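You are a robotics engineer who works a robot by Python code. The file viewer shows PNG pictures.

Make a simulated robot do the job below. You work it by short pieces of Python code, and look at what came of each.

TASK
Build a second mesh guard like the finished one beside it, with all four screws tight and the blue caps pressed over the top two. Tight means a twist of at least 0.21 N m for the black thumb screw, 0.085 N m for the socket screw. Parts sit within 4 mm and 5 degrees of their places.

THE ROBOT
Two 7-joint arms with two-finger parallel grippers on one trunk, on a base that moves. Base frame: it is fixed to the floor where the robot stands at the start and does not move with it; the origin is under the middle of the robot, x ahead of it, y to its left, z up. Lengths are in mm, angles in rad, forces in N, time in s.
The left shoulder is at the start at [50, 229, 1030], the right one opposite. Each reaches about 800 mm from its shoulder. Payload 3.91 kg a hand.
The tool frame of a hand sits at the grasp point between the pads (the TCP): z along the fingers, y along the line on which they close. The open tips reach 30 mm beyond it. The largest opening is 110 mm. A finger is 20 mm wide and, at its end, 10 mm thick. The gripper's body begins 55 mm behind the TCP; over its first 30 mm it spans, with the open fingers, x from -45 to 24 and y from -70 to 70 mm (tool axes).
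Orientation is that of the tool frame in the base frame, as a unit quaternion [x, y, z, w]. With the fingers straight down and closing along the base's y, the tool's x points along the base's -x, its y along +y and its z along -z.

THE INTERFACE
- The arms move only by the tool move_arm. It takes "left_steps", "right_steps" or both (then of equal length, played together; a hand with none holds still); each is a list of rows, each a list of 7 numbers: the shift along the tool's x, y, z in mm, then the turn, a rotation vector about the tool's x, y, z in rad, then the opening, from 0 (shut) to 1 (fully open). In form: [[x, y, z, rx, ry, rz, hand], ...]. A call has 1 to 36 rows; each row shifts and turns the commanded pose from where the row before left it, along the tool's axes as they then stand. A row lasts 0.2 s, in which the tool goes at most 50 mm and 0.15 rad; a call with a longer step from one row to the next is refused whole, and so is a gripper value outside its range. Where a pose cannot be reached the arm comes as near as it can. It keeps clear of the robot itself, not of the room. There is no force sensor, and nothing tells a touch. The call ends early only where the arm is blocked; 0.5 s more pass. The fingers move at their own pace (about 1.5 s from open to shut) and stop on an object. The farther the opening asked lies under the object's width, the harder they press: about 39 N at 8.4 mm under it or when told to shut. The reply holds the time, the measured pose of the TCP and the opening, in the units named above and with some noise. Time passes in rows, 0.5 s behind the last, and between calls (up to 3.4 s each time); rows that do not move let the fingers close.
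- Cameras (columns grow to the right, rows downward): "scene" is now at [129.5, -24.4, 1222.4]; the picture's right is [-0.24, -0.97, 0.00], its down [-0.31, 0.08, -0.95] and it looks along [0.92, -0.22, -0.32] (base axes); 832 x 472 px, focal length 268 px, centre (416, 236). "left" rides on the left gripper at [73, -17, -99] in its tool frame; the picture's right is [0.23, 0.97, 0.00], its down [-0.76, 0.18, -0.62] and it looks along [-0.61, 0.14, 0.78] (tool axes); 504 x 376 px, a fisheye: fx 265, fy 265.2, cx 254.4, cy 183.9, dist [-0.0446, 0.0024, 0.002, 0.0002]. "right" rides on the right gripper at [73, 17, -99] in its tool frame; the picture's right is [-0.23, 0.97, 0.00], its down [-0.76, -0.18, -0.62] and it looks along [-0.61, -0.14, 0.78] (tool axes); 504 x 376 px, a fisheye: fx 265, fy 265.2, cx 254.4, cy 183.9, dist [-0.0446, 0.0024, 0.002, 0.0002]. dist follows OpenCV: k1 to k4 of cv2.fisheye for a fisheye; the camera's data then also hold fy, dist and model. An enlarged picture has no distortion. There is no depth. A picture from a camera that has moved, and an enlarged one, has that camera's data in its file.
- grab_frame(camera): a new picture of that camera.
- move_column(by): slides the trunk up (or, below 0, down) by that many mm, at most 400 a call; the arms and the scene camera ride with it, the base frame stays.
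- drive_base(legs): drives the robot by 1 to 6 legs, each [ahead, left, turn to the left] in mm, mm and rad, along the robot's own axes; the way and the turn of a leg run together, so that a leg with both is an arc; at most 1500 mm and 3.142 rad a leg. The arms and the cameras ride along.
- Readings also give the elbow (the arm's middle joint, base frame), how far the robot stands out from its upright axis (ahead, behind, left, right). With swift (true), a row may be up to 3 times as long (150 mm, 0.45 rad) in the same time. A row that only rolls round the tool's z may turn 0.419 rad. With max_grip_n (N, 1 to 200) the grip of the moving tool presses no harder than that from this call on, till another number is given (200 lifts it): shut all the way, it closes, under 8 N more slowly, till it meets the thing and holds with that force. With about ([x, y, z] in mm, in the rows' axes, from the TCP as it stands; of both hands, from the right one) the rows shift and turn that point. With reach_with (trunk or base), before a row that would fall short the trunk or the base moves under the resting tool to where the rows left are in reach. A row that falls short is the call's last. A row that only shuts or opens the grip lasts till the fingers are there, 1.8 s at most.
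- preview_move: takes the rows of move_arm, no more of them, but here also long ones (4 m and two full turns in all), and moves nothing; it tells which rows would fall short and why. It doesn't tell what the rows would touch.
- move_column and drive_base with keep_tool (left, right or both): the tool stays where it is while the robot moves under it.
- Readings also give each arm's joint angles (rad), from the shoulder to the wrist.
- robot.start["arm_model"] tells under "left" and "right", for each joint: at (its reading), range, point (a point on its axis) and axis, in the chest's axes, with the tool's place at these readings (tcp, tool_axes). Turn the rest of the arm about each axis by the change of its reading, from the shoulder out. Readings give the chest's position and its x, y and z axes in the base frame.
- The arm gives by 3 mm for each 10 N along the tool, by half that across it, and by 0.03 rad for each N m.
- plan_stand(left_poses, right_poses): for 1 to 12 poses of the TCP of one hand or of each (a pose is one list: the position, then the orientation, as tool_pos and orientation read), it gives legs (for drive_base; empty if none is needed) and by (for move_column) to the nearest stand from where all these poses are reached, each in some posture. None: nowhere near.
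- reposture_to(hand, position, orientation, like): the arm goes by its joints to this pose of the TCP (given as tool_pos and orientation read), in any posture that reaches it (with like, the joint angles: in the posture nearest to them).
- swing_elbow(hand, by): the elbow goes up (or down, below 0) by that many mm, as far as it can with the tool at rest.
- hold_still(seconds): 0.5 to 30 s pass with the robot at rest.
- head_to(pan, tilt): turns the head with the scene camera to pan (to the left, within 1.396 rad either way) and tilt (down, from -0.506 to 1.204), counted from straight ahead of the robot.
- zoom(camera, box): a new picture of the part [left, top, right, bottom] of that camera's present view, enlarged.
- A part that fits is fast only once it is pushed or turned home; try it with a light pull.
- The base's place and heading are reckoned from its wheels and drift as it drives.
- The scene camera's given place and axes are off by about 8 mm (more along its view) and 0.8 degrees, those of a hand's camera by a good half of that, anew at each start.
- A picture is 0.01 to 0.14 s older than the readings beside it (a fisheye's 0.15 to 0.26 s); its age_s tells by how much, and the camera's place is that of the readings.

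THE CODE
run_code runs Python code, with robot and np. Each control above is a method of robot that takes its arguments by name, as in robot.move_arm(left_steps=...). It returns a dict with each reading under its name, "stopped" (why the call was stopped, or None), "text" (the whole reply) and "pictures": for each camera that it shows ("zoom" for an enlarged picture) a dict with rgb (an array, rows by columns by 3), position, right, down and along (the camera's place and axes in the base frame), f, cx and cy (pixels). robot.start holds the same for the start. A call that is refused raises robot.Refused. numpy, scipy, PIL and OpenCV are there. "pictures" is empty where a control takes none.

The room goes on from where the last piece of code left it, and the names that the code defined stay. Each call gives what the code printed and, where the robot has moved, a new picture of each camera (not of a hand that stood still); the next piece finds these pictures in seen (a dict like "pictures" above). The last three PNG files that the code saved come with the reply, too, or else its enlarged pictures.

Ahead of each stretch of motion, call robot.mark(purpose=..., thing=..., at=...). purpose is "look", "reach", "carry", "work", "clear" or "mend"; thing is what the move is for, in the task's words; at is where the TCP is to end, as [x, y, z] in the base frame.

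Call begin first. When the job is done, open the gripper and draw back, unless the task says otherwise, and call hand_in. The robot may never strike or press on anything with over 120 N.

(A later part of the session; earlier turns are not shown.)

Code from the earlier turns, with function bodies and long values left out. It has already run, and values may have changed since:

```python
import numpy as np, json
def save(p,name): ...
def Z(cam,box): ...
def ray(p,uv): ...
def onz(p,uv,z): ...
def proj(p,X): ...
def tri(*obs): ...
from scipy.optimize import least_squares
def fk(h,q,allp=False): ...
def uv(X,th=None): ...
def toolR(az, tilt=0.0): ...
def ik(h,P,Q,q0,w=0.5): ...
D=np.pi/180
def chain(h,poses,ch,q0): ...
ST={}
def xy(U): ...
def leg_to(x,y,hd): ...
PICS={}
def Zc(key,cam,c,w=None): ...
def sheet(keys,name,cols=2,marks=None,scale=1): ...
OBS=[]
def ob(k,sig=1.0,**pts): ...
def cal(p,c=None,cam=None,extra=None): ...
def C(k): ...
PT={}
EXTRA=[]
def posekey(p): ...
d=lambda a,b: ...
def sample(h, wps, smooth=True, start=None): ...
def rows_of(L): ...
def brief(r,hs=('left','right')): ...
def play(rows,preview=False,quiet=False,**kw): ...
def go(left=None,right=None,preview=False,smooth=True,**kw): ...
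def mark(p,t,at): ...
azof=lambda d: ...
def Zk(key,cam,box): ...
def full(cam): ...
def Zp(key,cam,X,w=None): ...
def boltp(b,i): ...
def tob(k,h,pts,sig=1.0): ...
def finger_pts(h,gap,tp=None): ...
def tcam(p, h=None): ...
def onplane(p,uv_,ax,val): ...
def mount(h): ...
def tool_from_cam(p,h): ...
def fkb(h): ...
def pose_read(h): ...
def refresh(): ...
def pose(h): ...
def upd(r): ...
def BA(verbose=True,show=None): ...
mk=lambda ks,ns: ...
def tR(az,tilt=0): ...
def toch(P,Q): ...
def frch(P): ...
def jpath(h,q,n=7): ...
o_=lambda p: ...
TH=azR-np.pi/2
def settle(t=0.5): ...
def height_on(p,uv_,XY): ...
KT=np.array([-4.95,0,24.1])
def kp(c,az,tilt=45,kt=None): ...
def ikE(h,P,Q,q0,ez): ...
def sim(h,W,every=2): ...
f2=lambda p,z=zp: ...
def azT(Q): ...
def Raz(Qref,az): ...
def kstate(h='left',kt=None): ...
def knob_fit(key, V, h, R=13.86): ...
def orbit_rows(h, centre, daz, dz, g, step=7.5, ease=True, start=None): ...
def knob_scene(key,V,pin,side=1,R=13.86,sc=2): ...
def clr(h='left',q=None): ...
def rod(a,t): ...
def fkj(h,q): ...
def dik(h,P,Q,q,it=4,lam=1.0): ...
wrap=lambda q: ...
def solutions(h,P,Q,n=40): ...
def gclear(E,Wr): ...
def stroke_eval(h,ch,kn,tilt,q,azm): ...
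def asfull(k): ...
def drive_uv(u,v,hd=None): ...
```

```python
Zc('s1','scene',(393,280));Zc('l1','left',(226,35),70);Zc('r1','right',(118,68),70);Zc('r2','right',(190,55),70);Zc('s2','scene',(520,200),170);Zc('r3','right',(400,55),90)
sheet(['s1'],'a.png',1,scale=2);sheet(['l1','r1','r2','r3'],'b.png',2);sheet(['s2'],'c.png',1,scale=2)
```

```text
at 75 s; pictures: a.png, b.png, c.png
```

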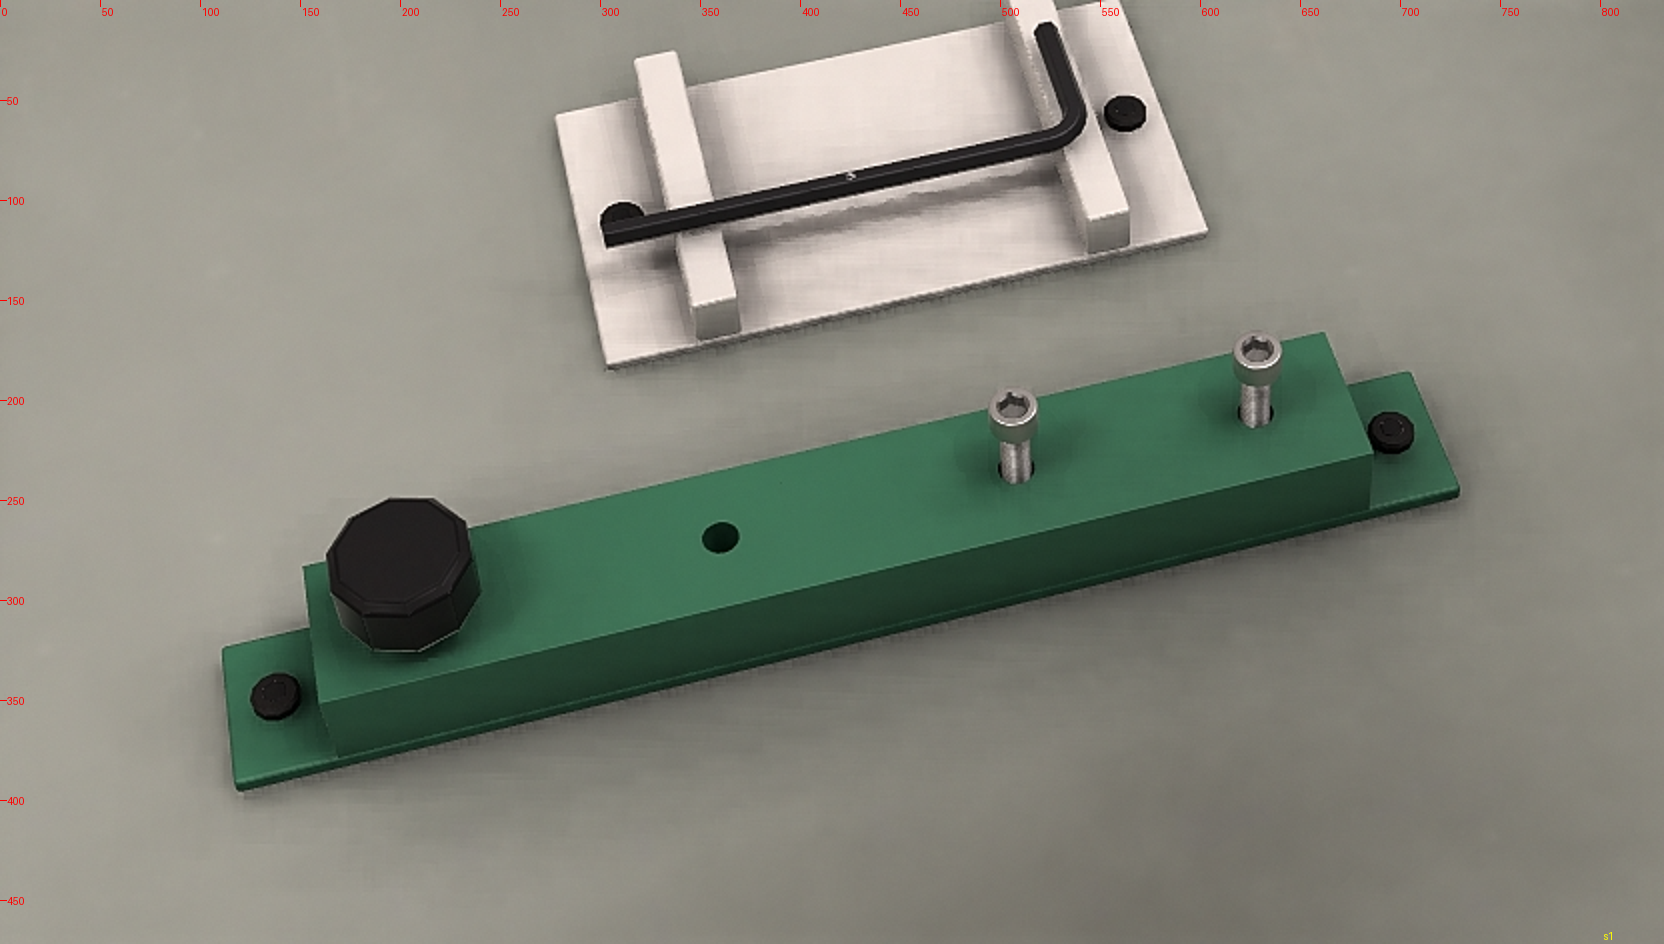

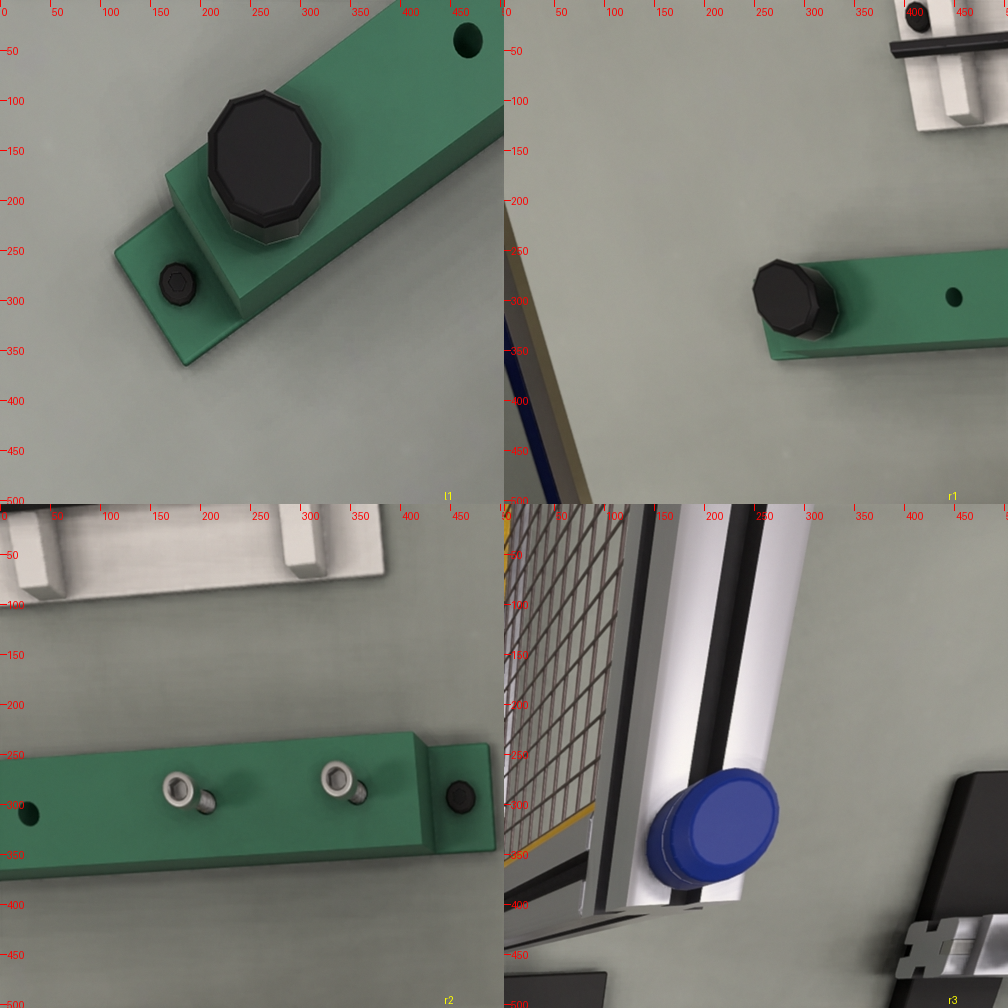

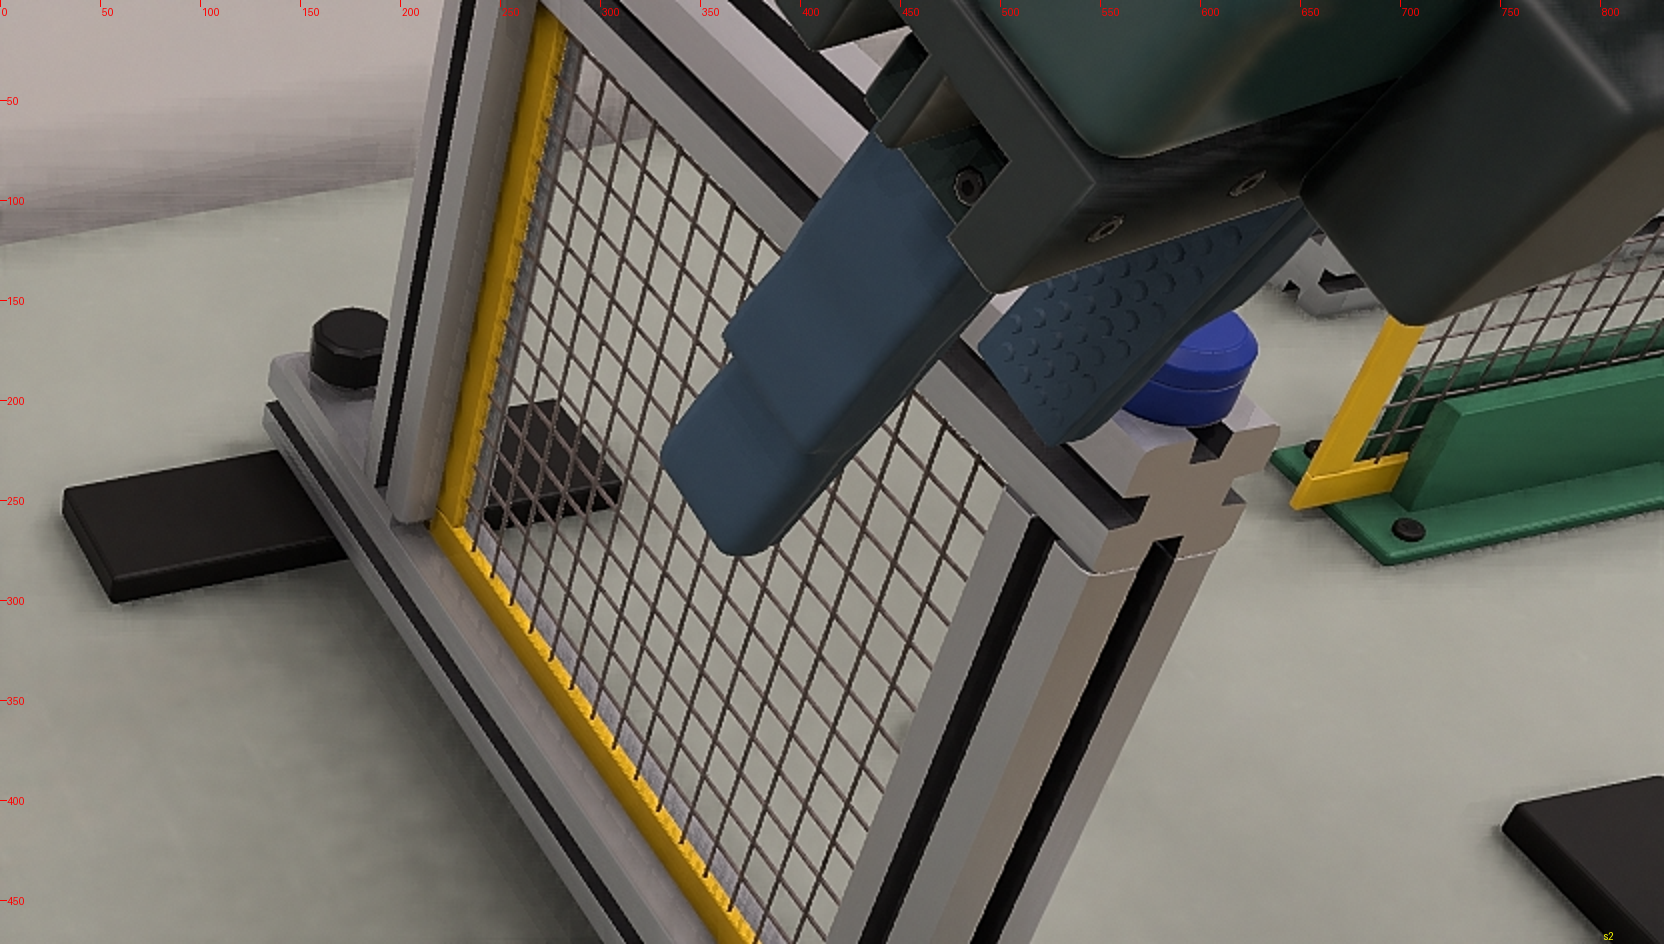

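```python
K1,e=tri((C('s1'),(199.3,277.7)),(C('l1'),(264.5,158)),(C('r1'),(279,296)));print(uv(K1),e)
V=np.array([(391,498),(432,499),(463,521),(472,556),(452,590),(410,613),(366,614),(335,591),(327,556),(350,519)])/2-.25
Pv=np.array([onz(C('s1'),v,K1[2]-1.5) for v in V]);cen=Pv.mean(0);print(uv(cen),np.linalg.norm(Pv-cen,axis=1).mean(),np.round([((azof(p-cen)-TH)/D)%36 for p in Pv],1))
print('empty hole',uv(tri((C('s1'),(360,268.5)),(C('l1'),(468,40)),(C('r1'),(450,297)))[0]))
for n,a,b in(('S1',(506.3,203),(177,285)),('S2',(628.5,174),(336,274.5)),('S1 foot',(508,234),(206,298)),('S2 foot',(628,206.5),(358,288.5))):
    X,e=tri((C('s1'),a),(C('r2'),b));print(n,uv(X),e)
print('head dia',np.linalg.norm(onz(C('s1'),(494,204),826)-onz(C('s1'),(519,203),826)))
print('finished cap',uv(onz(C('r3'),(226,316),1049.5)))
KT40=np.array([-5.5,0,23.9])
```

```text
[830.83 418.96 820.19] [0.53, 1.91, 2.18]
[831.55 419.31 818.69] 13.630131646971773 [2.7 4.5 3.8 3.5 5.3 3.6 4.3 4.3 5.  3.3]
empty hole [832.79 358.63 801.81]
S1 [836.8  299.15 820.72] [0.52, 0.52]
S2 [838.78 248.71 820.92] [0.34, 0.34]
S1 foot [836.99 298.97 799.36] [0.28, 0.28]
S2 foot [838.88 248.36 798.94] [0.25, 0.25]
head dia 9.733536627071459
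finished cap [ 800.68   22.87 1049.5 ]
at 75 s; pictures: none, as the robot has not moved
```

```python
kc=xy([831.3,418.5,815])
W=[dict(p=xy([770,290,1010]),R=tR(32,35),g=0.38),dict(kp(kc+[0,0,75],40,40,KT40)),dict(kp(kc+[0,0,35],40,40,KT40),v=20)]
pv=robot.preview_move(right_steps=rows_of(sample('right',W)))['text'];print(pv);sim('right',W,3)
if 'every row' in pv:
    mark('reach','second black thumb screw',W[-1]['p']);go(right=W);settle()
    Zp('r1','right',kc+[0,0,7],100);Zp('s1','scene',kc+[0,0,20]);sheet(['r1'],'a.png',1,scale=2);sheet(['s1'],'b.png',1,scale=2)
```

```text
every row is in reach
0.0 [ 1.95  1.24 -1.55  2.3  -1.49  1.54  0.87] elb [ 512. -135. 1235.] wr [ 660.  119. 1300.] tcp [ 724.  134. 1122.]
0.0 [ 1.76  1.01 -1.65  2.34 -1.86  1.25  0.99] elb [ 579.  -99. 1222.] wr [ 668.  188. 1221.] tcp [ 751.  228. 1055.]
0.0 [ 1.55  0.72 -1.73  2.19 -2.24  1.07  1.07] elb [ 645.  -37. 1181.] wr [ 690.  257. 1139.] tcp [783. 320. 985.]
0.0 [ 1.38  0.45 -1.78  1.87 -2.44  0.92  1.06] elb [ 680.   38. 1131.] wr [ 726.  327. 1059.] tcp [819. 404. 913.]
0.0 [ 1.3   0.4  -1.81  1.77 -2.53  0.85  1.08] elb [ 679.   50. 1106.] wr [ 729.  333. 1017.] tcp [823. 411. 872.]
0.0 [ 1.3   0.4  -1.81  1.77 -2.53  0.85  1.08] elb [ 679.   50. 1106.] wr [ 729.  333. 1017.] tcp [823. 411. 872.]
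t 77.8 stopped None
right [893.19 214.78 870.41] az 26.73 zaxis [0.5733, 0.2871, -0.7674] gap 41.9 q [1.3, 0.401, -1.819, 1.775, -2.532, 0.855, 1.091] elb [669.8, -103.0, 1110.0]
  > right joints allow a turn about the tool's z of: [2.793, -5.061]
at 78 s; pictures: scene, right, a.png, b.png
```

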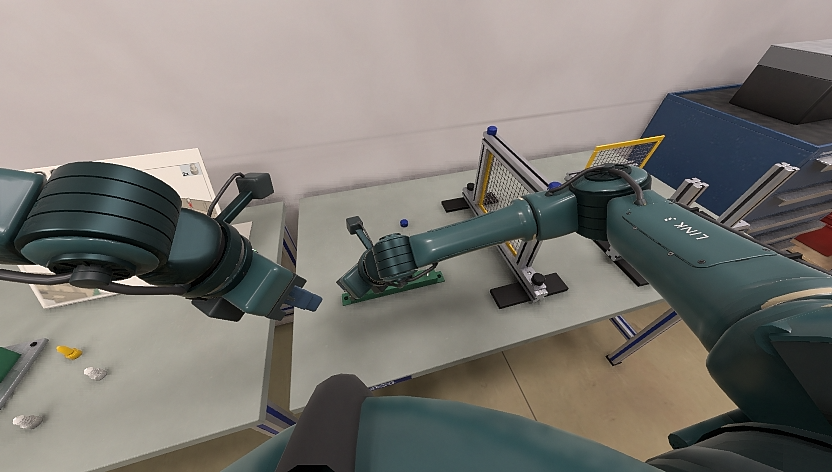

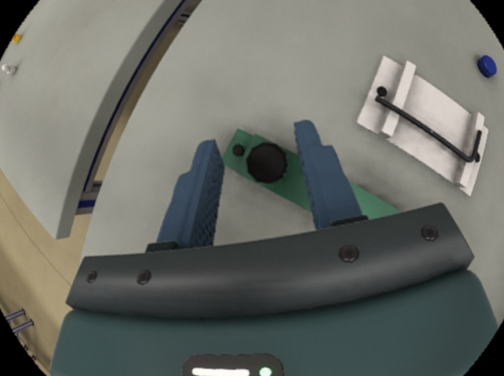

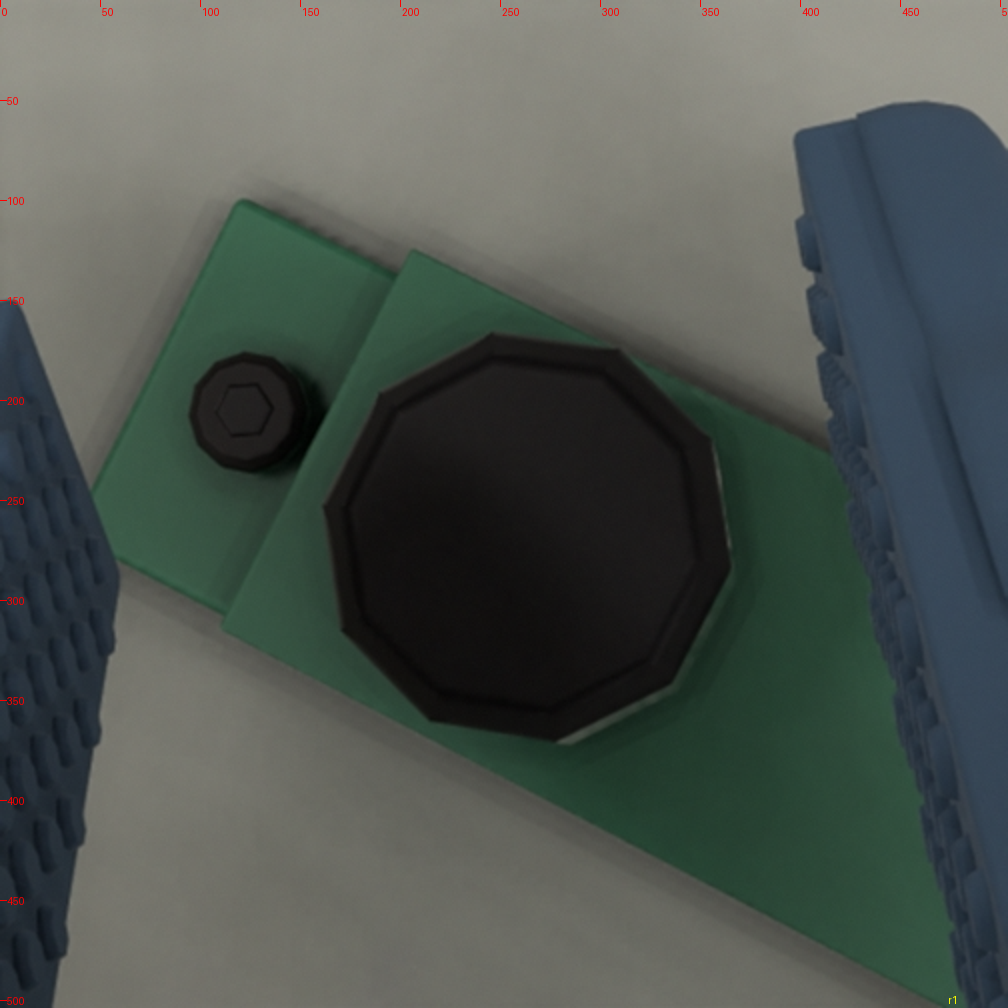

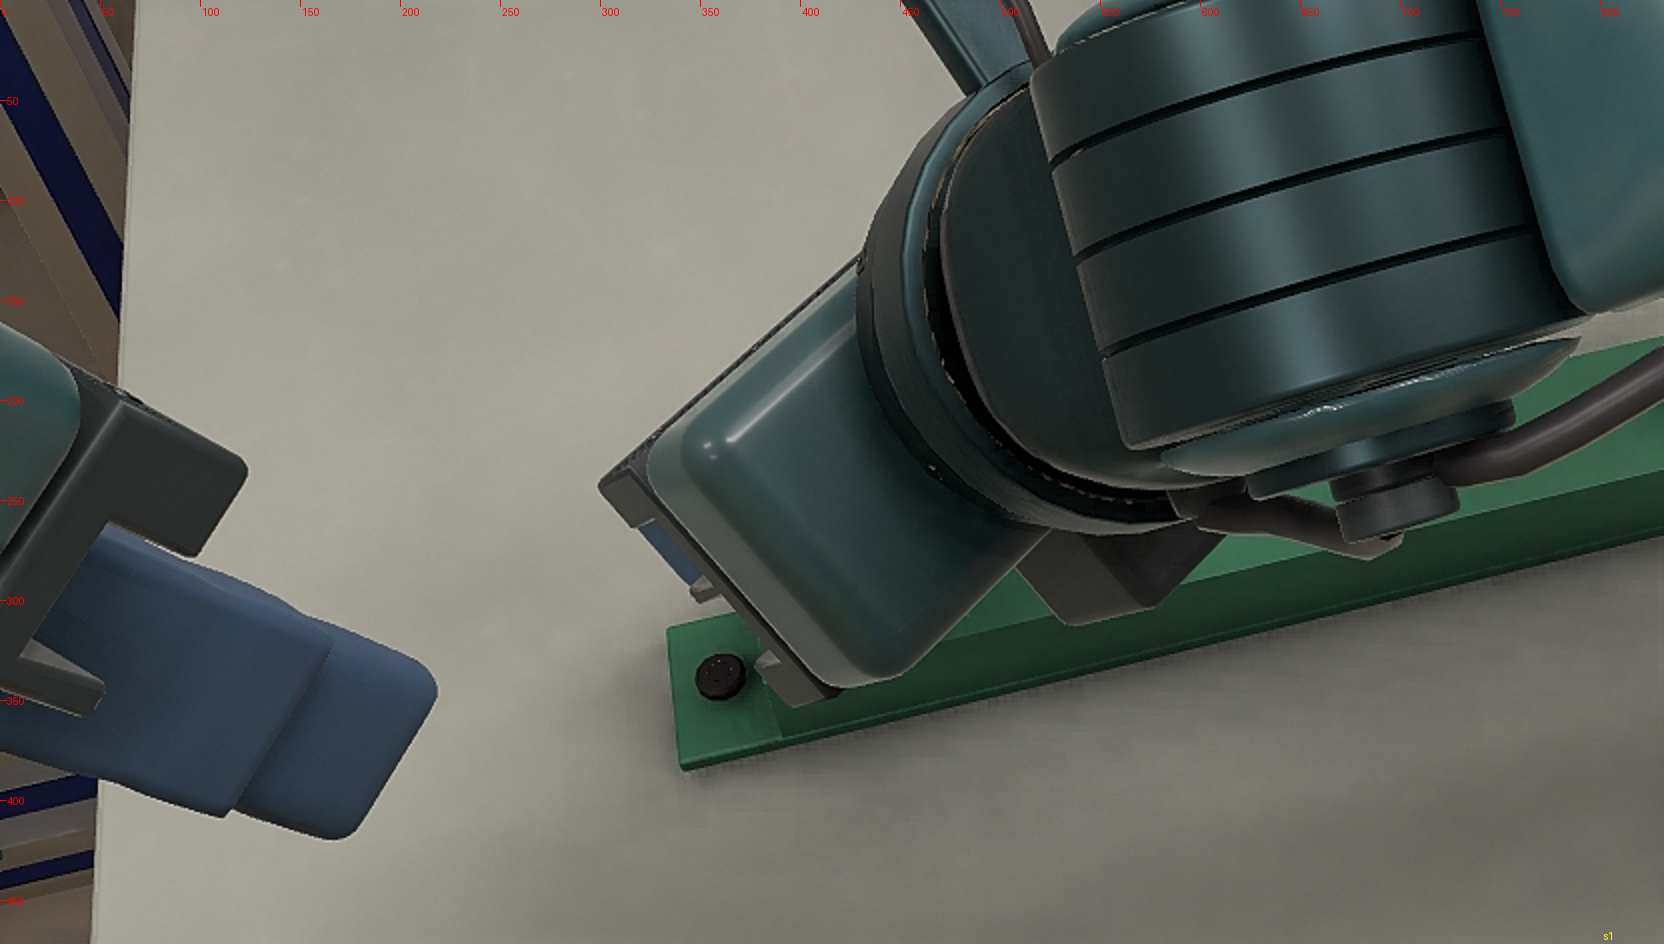

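```python
c,ph=knob_fit('r1',[(493,333),(619,349),(713,439),(732,565),(672,684),(557,741),(431,720),(342,629),(323,507),(378,395)],'right')
azg=40+((ph/D-40+18)%36-18);print(azg)
c[2]=0.5*(c[2]+815)
w=kp(c,azg,40,KT40)
go(right=[dict(p=w['p']+[0,0,18],R=w['R'],v=18),dict(p=w['p'],v=9)]);settle();kstate('right',KT40)
Zc('r1','right',(255,150),110);sheet(['r1'],'a.png',1,scale=2)
```

```text
knob [831.47 418.62 819.53] vertex az 13.2 in tool [-23.11  -0.5   47.38] rel az 9.5 rms 3.24
49.246634313624455
t 79.6 stopped None
right [894.65 215.4  838.91] az 36.23 zaxis [0.5191, 0.3822, -0.7645] gap 41.9 q [1.278, 0.405, -1.874, 1.681, -2.477, 0.653, 0.897] elb [664.3, -103.0, 1104.0]
  > right joints allow a turn about the tool's z of: [3.316, -4.887]
knob by cam/read/fk [830.54 419.56 817.39] [829.36 418.86 819.48] [829.88 421.06 819.42] az 49.19 tilt 40.13 gap 41.9
at 80 s; pictures: scene, right, a.png
```

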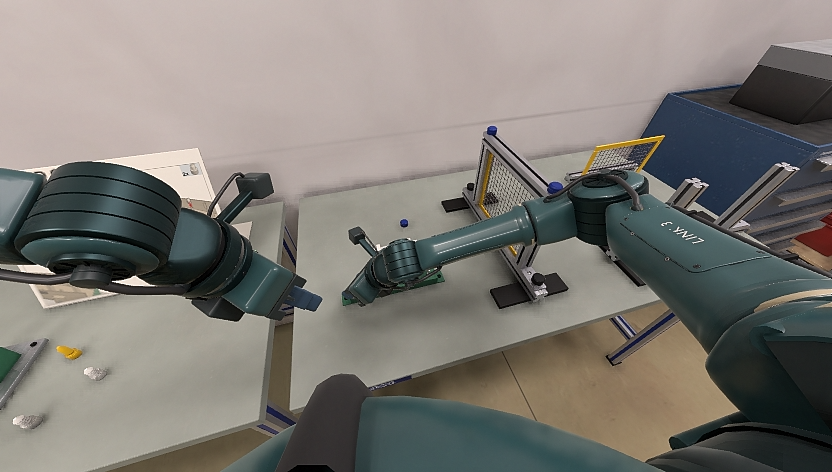

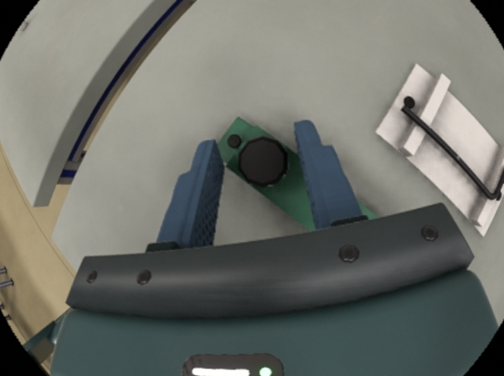

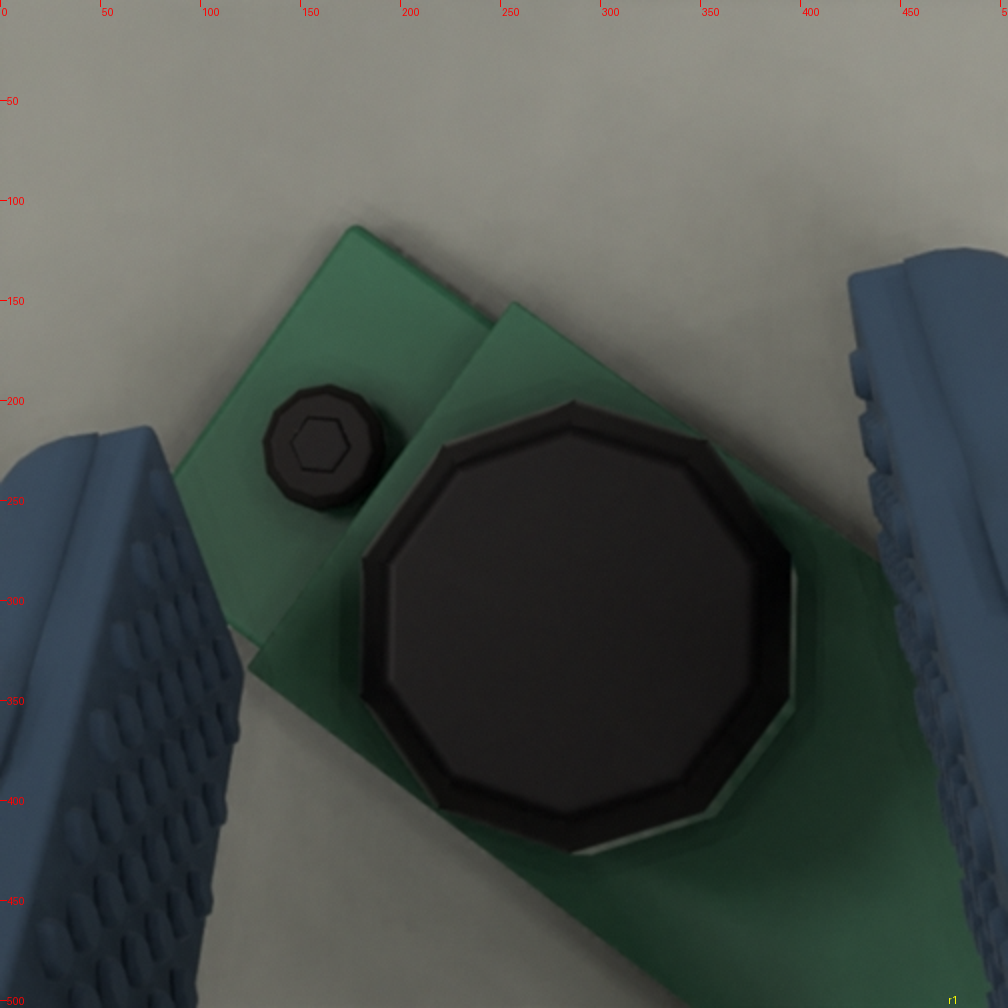

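```python
def knob_fit(key,V,h,R=13.86,sc=2):
    q=C(key);V=np.array(V)/sc-(.25 if sc==2 else 0);P,Q=PICS[key]['tool'][h]
    def g(x):
        Pv=np.array([onz(q,v,x[2]) for v in V])-x[:3];return np.hypot(Pv[:,0],Pv[:,1])-R
    z0=(P+Q@KT)[2]+5.5;x=least_squares(g,np.r_[np.mean([onz(q,v,z0) for v in V],0)[:2],z0]).x
    Pv=np.array([onz(q,v,x[2]) for v in V])-x;ph=np.angle(np.exp(10j*(np.arctan2(Pv[:,1],Pv[:,0])-TH)).mean())/10
    def f(x):
        Pv=np.array([onz(q,v,x[2]) for v in V])-x[:3];a=np.arctan2(Pv[:,1],Pv[:,0]);da=((a-TH-x[3]+np.pi/10)%(np.pi/5))-np.pi/10
        return np.r_[np.hypot(Pv[:,0],Pv[:,1])-R,da*R]
    s=least_squares(f,np.r_[x,ph],x_scale=[1,1,1,0.05]);x=s.x;c=x[:3]-[0,0,5.5]
    print('knob',uv(c),'vertex az %.1f'%((x[3]/D)%36),'in tool',Q.T@(c-P),'rel az %.1f'%(((x[3]/D-azT(Q))+18)%36-18),'rms %.2f'%np.sqrt(2*s.cost/len(V)))
    return c,x[3]
c,ph=knob_fit('r1',[(574,402),(707,440),(791,555),(790,697),(706,812),(571,852),(440,807),(361,695),(362,558),(443,447)],'right')
```

```text
knob [830.48 416.9  815.19] vertex az 2.5 in tool [-8.49  1.7  24.26] rel az -10.7 rms 0.09
at 80 s; pictures: none, as the robot has not moved
```

```python
w=kp(c,38.5,40,KT40)
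go(right=[dict(p=w['p'],R=w['R'],n=2)])
play({'right':[[0,0,0,0,0,0,0]]},max_grip_n=30);settle();kstate('right',KT40)
PGr,QGr=pose('right')
mark('carry','second black thumb screw',PGr+[0,0,60])
go(right=[dict(p=PGr+[0,0,22],v=8),dict(p=PGr+[0,0,60],v=20)]);settle()
Zc('r1','right',(255,150),110);sheet(['r1'],'a.png',1,scale=2)
P0,Q0=pose('right');Zp('l1','left',P0+Q0@KT40+[0,0,-10],60);sheet(['l1'],'b.png',1,scale=2,marks={'l1':proj(C('l1'),[P0+Q0@KT40+[0,0,z] for z in(7,-7,-21.5)])})
```

```text
t 81.0 stopped None
right [894.21 214.82 837.22] az 25.98 zaxis [0.5781, 0.2842, -0.7649] gap 41.9 q [1.216, 0.387, -1.817, 1.71, -2.616, 0.824, 1.108] elb [665.4, -97.4, 1083.6]
  > right joints allow a turn about the tool's z of: [2.793, -5.061]
t 82.0 stopped None
right [894.24 214.63 837.22] az 25.96 zaxis [0.5784, 0.284, -0.7647] gap 26.8 q [1.215, 0.387, -1.815, 1.71, -2.616, 0.824, 1.108] elb [665.4, -97.4, 1083.6]
  > right joints allow a turn about the tool's z of: [2.793, -5.061]
knob by cam/read/fk [831.7 417.4 815.4] [829.97 418.49 816.78] [829.33 417.41 817.29] az 38.97 tilt 40.12 gap 26.8
t 84.0 stopped None
right [894.4  215.89 898.16] az 25.87 zaxis [0.5771, 0.2767, -0.7684] gap 26.8 q [1.342, 0.414, -1.78, 1.822, -2.475, 0.915, 1.079] elb [673.7, -105.5, 1119.2]
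  > right joints allow a turn about the tool's z of: [2.793, -5.061]
at 85 s; pictures: scene, right, a.png, b.png
```

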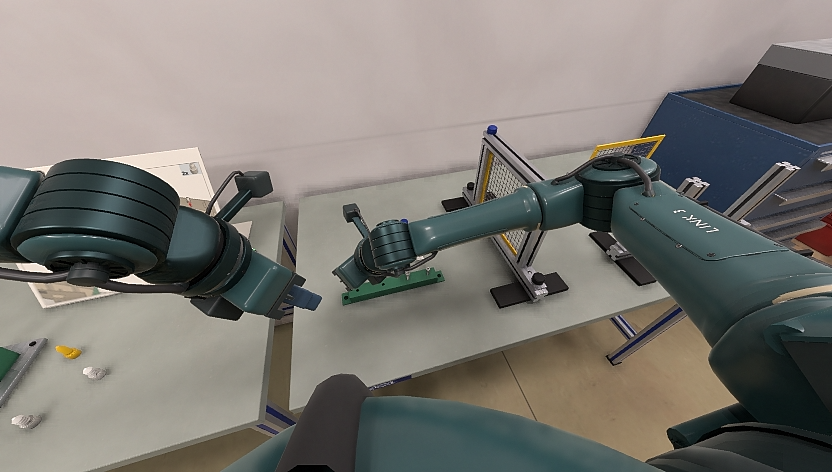

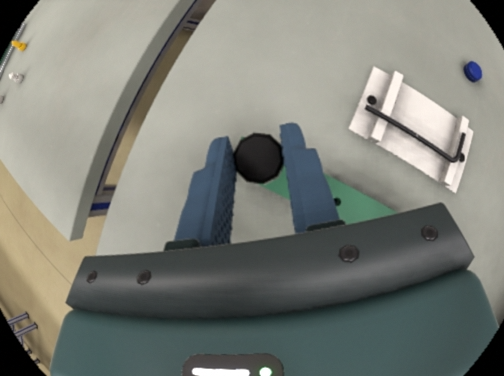

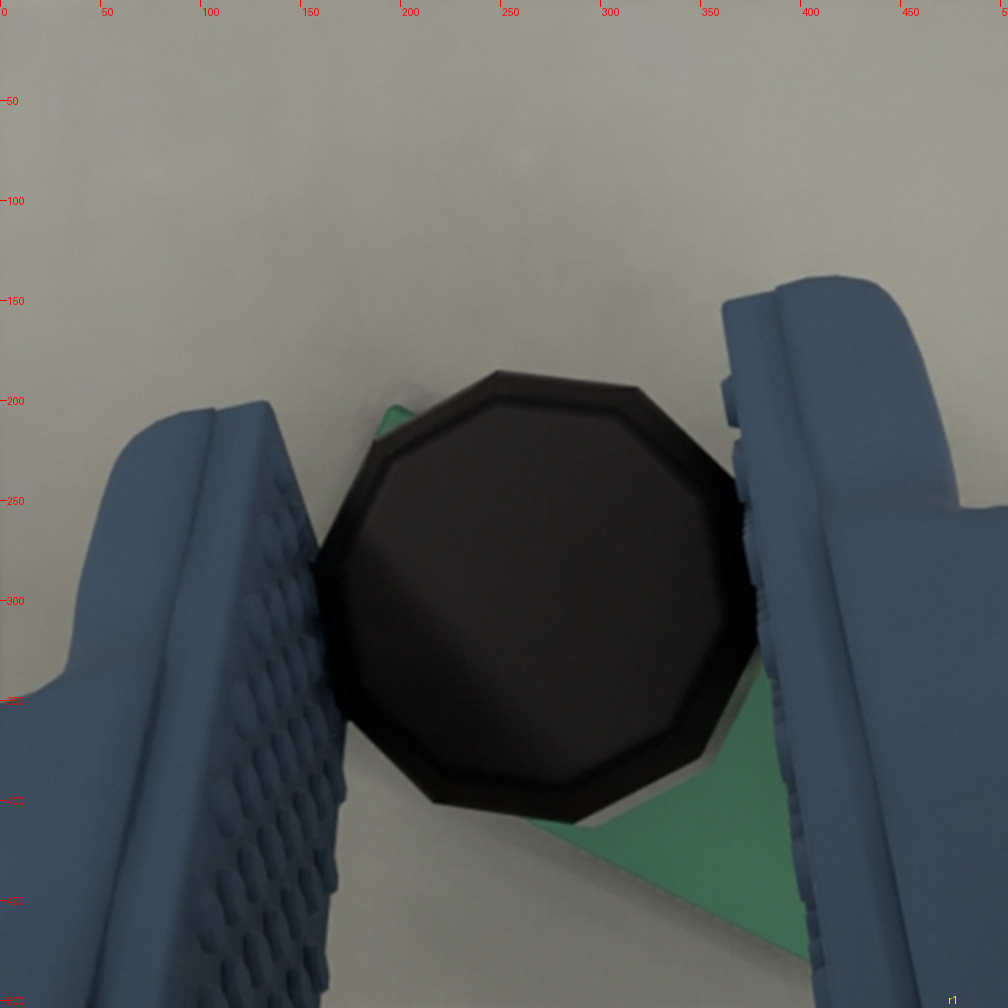

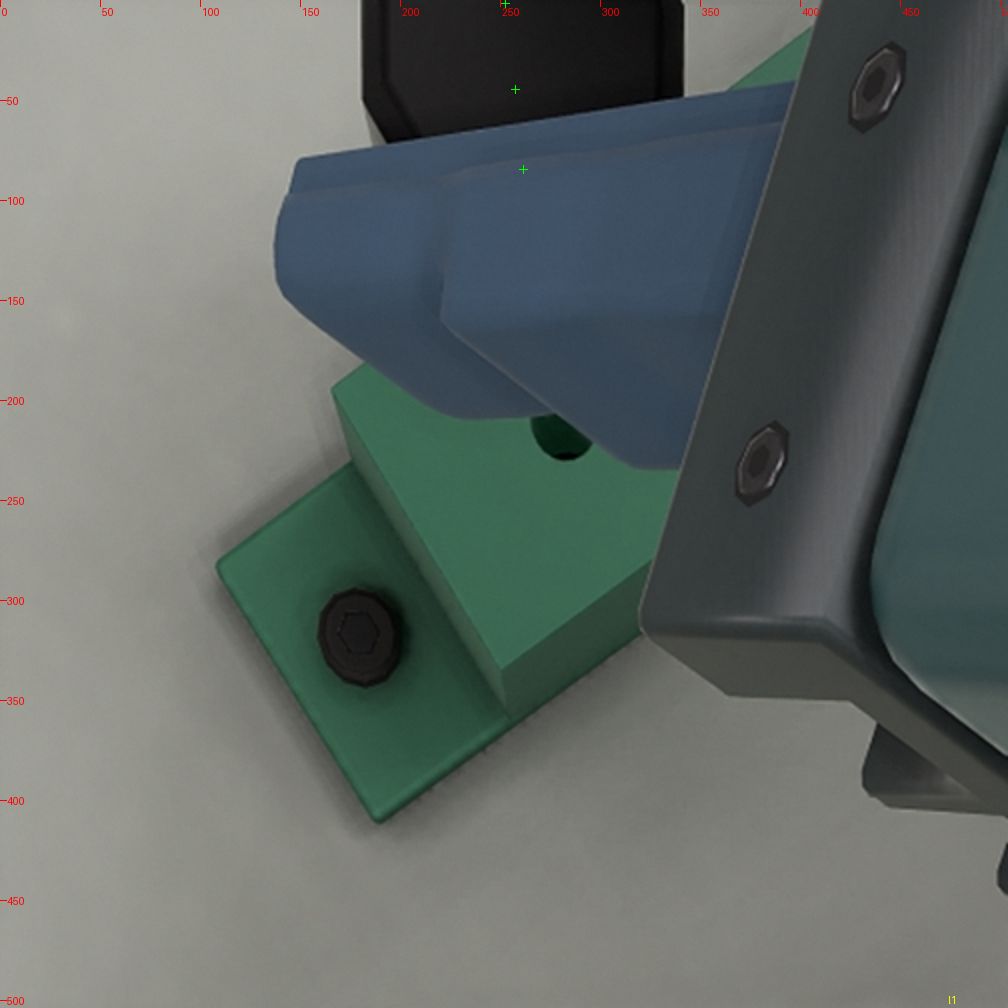

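```python
c,ph=knob_fit('r1',[(498,371),(637,387),(377,441),(315,566),(702,755),(575,823),(434,802)],'right')
KTr=pose('right')[1].T@(c-pose('right')[0]);print(KTr)
_KT=KT.copy();KT=KT40
for uu in (350,390):
 for vv in(-440,-480,-520):
  for h,kn,azm in(('left',np.array([783.5,-259.5,843]),-75),('right',np.array([783.5,-624.3,843]),75)):
      ch=np.array([uu,vv,1190]);R=toolR(azm*D,40*D);res=[]
      for q in solutions(h,kn-R@KT-ch,R,40):
        if q[5]<0 or q[2]>0 or q[0]<0: continue
        r_=stroke_eval(h,ch,kn,40,q,azm)
        if r_[1] and r_[-1]: res.append((r_[1][0]-r_[-1][0],r_[1][0],r_[-1][0],round((fkj(h,q)[2][3]+ch)[2])))
      print(uu,vv,h,sorted(res,key=lambda x:x[3]))
KT=_KT
```

```text
knob [831.73 418.55 876.25] vertex az 2.3 in tool [-5.51  0.05 23.81] rel az -0.6 rms 0.08
[-5.51  0.05 23.81]
350 -440 left [(60, -35, -95, 906), (80, -35, -115, 960), (110, -25, -135, 1000), (120, -25, -145, 1059), (120, -35, -155, 1119), (90, -65, -155, 1168)]
350 -440 right [(60, 95, 35, 916), (80, 115, 35, 954), (110, 135, 25, 1031), (120, 145, 25, 1070), (120, 155, 35, 1107), (120, 155, 35, 1128), (90, 155, 65, 1158), (80, 155, 75, 1200)]
350 -480 left [(100, -25, -125, 1006), (110, -25, -135, 1044), (120, -25, -145, 1086), (130, -25, -155, 1110), (100, -55, -155, 1144), (90, -65, -155, 1165), (80, -75, -155, 1197)]
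350 -480 right [(60, 105, 45, 909), (90, 125, 35, 965), (110, 145, 35, 1036), (120, 155, 35, 1084), (120, 155, 35, 1111), (90, 155, 65, 1149), (80, 155, 75, 1188)]
350 -520 left [(110, -15, -125, 1021), (110, -15, -125, 1053), (120, -25, -145, 1101), (100, -55, -155, 1140), (90, -65, -155, 1182)]
350 -520 right [(50, 105, 55, 898), (80, 125, 45, 925), (90, 135, 45, 976), (120, 155, 35, 1024), (120, 155, 35, 1059), (110, 155, 45, 1136), (0, 75, 75, 1175)]
390 -440 left [(80, -35, -115, 932), (90, -35, -125, 978), (110, -35, -145, 1039), (120, -35, -155, 1096), (120, -35, -155, 1114), (110, -45, -155, 1142)]
390 -440 right [(70, 105, 35, 924), (100, 135, 35, 1027), (110, 155, 45, 1129), (110, 155, 45, 1150), (80, 155, 75, 1170)]
390 -480 left [(100, -25, -125, 990), (110, -25, -135, 1063), (120, -35, -155, 1114), (120, -35, -155, 1132), (90, -65, -155, 1150), (80, -75, -155, 1181)]
390 -480 right [(70, 115, 45, 922), (100, 135, 35, 970), (110, 145, 35, 1022), (110, 155, 45, 1089), (110, 155, 45, 1119), (110, 155, 45, 1143), (0, 75, 75, 1184)]
390 -520 left [(110, -25, -135, 1076), (120, -35, -155, 1137), (100, -55, -155, 1150), (100, -55, -155, 1161), (80, -75, -155, 1187)]
390 -520 right [(30, 85, 55, 886), (70, 115, 45, 911), (110, 155, 45, 1019), (110, 155, 45, 1078), (80, 155, 75, 1170)]
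at 85 s; pictures: none, as the robot has not moved
```

```python
W=[dict(p=xy([790,370,990]),R=tR(48,36)),dict(p=xy([715,240,1100]),R=tR(75,28))]
pv=robot.preview_move(right_steps=rows_of(sample('right',W)))['text'];print(pv);sim('right',W,3)
if 'every row' in pv:
    mark('carry','second black thumb screw',xy([730,-610,1100]));go(right=W)
    print(uv(ST['right_elbow']))
```

```text
every row is in reach
0.0 [ 1.34  0.41 -1.78  1.81 -2.47  0.91  1.07] elb [ 680.   49. 1119.] wr [ 728.  336. 1044.] tcp [823. 412. 898.]
0.0 [ 1.57  0.62 -1.74  2.06 -2.08  0.94  0.78] elb [ 661.   -9. 1187.] wr [ 715.  284. 1142.] tcp [789. 367. 988.]
0.0 [ 1.72  0.91 -1.64  2.2  -1.58  1.03  0.21] elb [ 601.  -80. 1220.] wr [ 701.  204. 1219.] tcp [ 745.  292. 1056.]
0.0 [ 1.8   1.09 -1.54  2.22 -1.27  1.21 -0.15] elb [ 557. -112. 1227.] wr [ 692.  154. 1268.] tcp [ 715.  240. 1100.]
0.0 [ 1.8   1.09 -1.54  2.22 -1.27  1.21 -0.15] elb [ 557. -112. 1227.] wr [ 692.  154. 1268.] tcp [ 715.  240. 1100.]
t 86.8 stopped None
right [ 748.58   72.16 1099.8 ] az 62.19 zaxis [0.2189, 0.418, -0.8817] gap 26.8 q [1.826, 1.094, -1.578, 2.234, -1.265, 1.185, -0.157] elb [516.2, -236.7, 1233.0]
  > right joints allow a turn about the tool's z of: [3.142, -2.793]
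[ 556.22 -114.5  1233.  ]
at 87 s; pictures: scene, right
```

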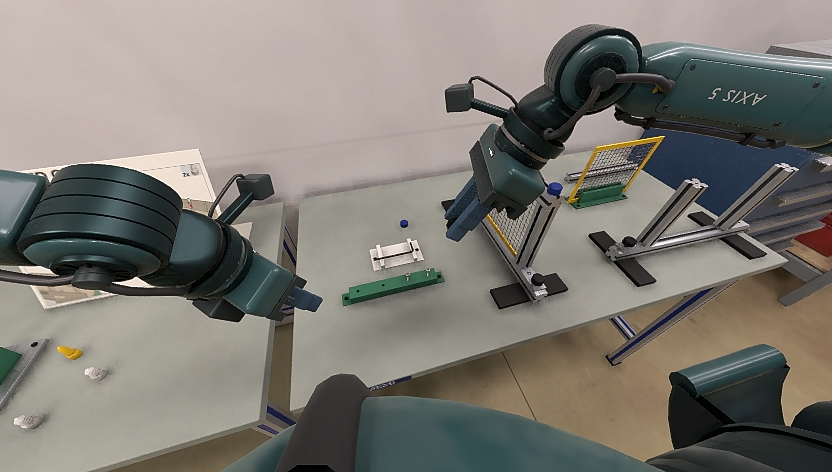

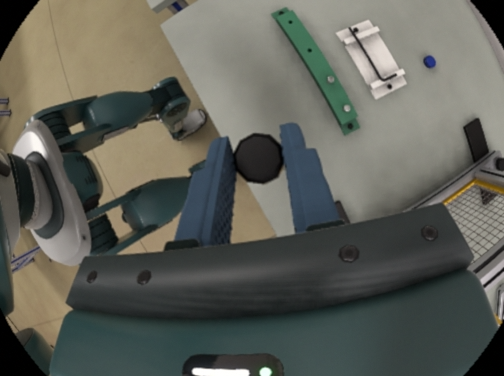

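```python
drive_uv(358,-470);settle()
print(uv(pose('left')[0]),uv(pose('right')[0]))
Zp('s1','scene',xy([783.5,-287,827]));Zp('s2','scene',xy([783.5,-610,827]));Zp('r1','right',xy([783.5,-610,827]));Zp('l1','left',xy([783.5,-280,827]))
sheet(['s1','s2'],'a.png',2);sheet(['l1','r1'],'b.png',2)
```

```text
leg [9.293035342869658, -848.9909675534047, -0.010922540604271419]
None [236.9, -553.5, -0.221] [ 359.08 -489.26 1192.2 ] ['stands out: [421.0, 295.0, 491.0, 554.0]']
[ 703.39 -392.6  1040.91] [ 729.5  -631.26 1099.08]
at 95 s; pictures: scene, right, left, a.png, b.png
```

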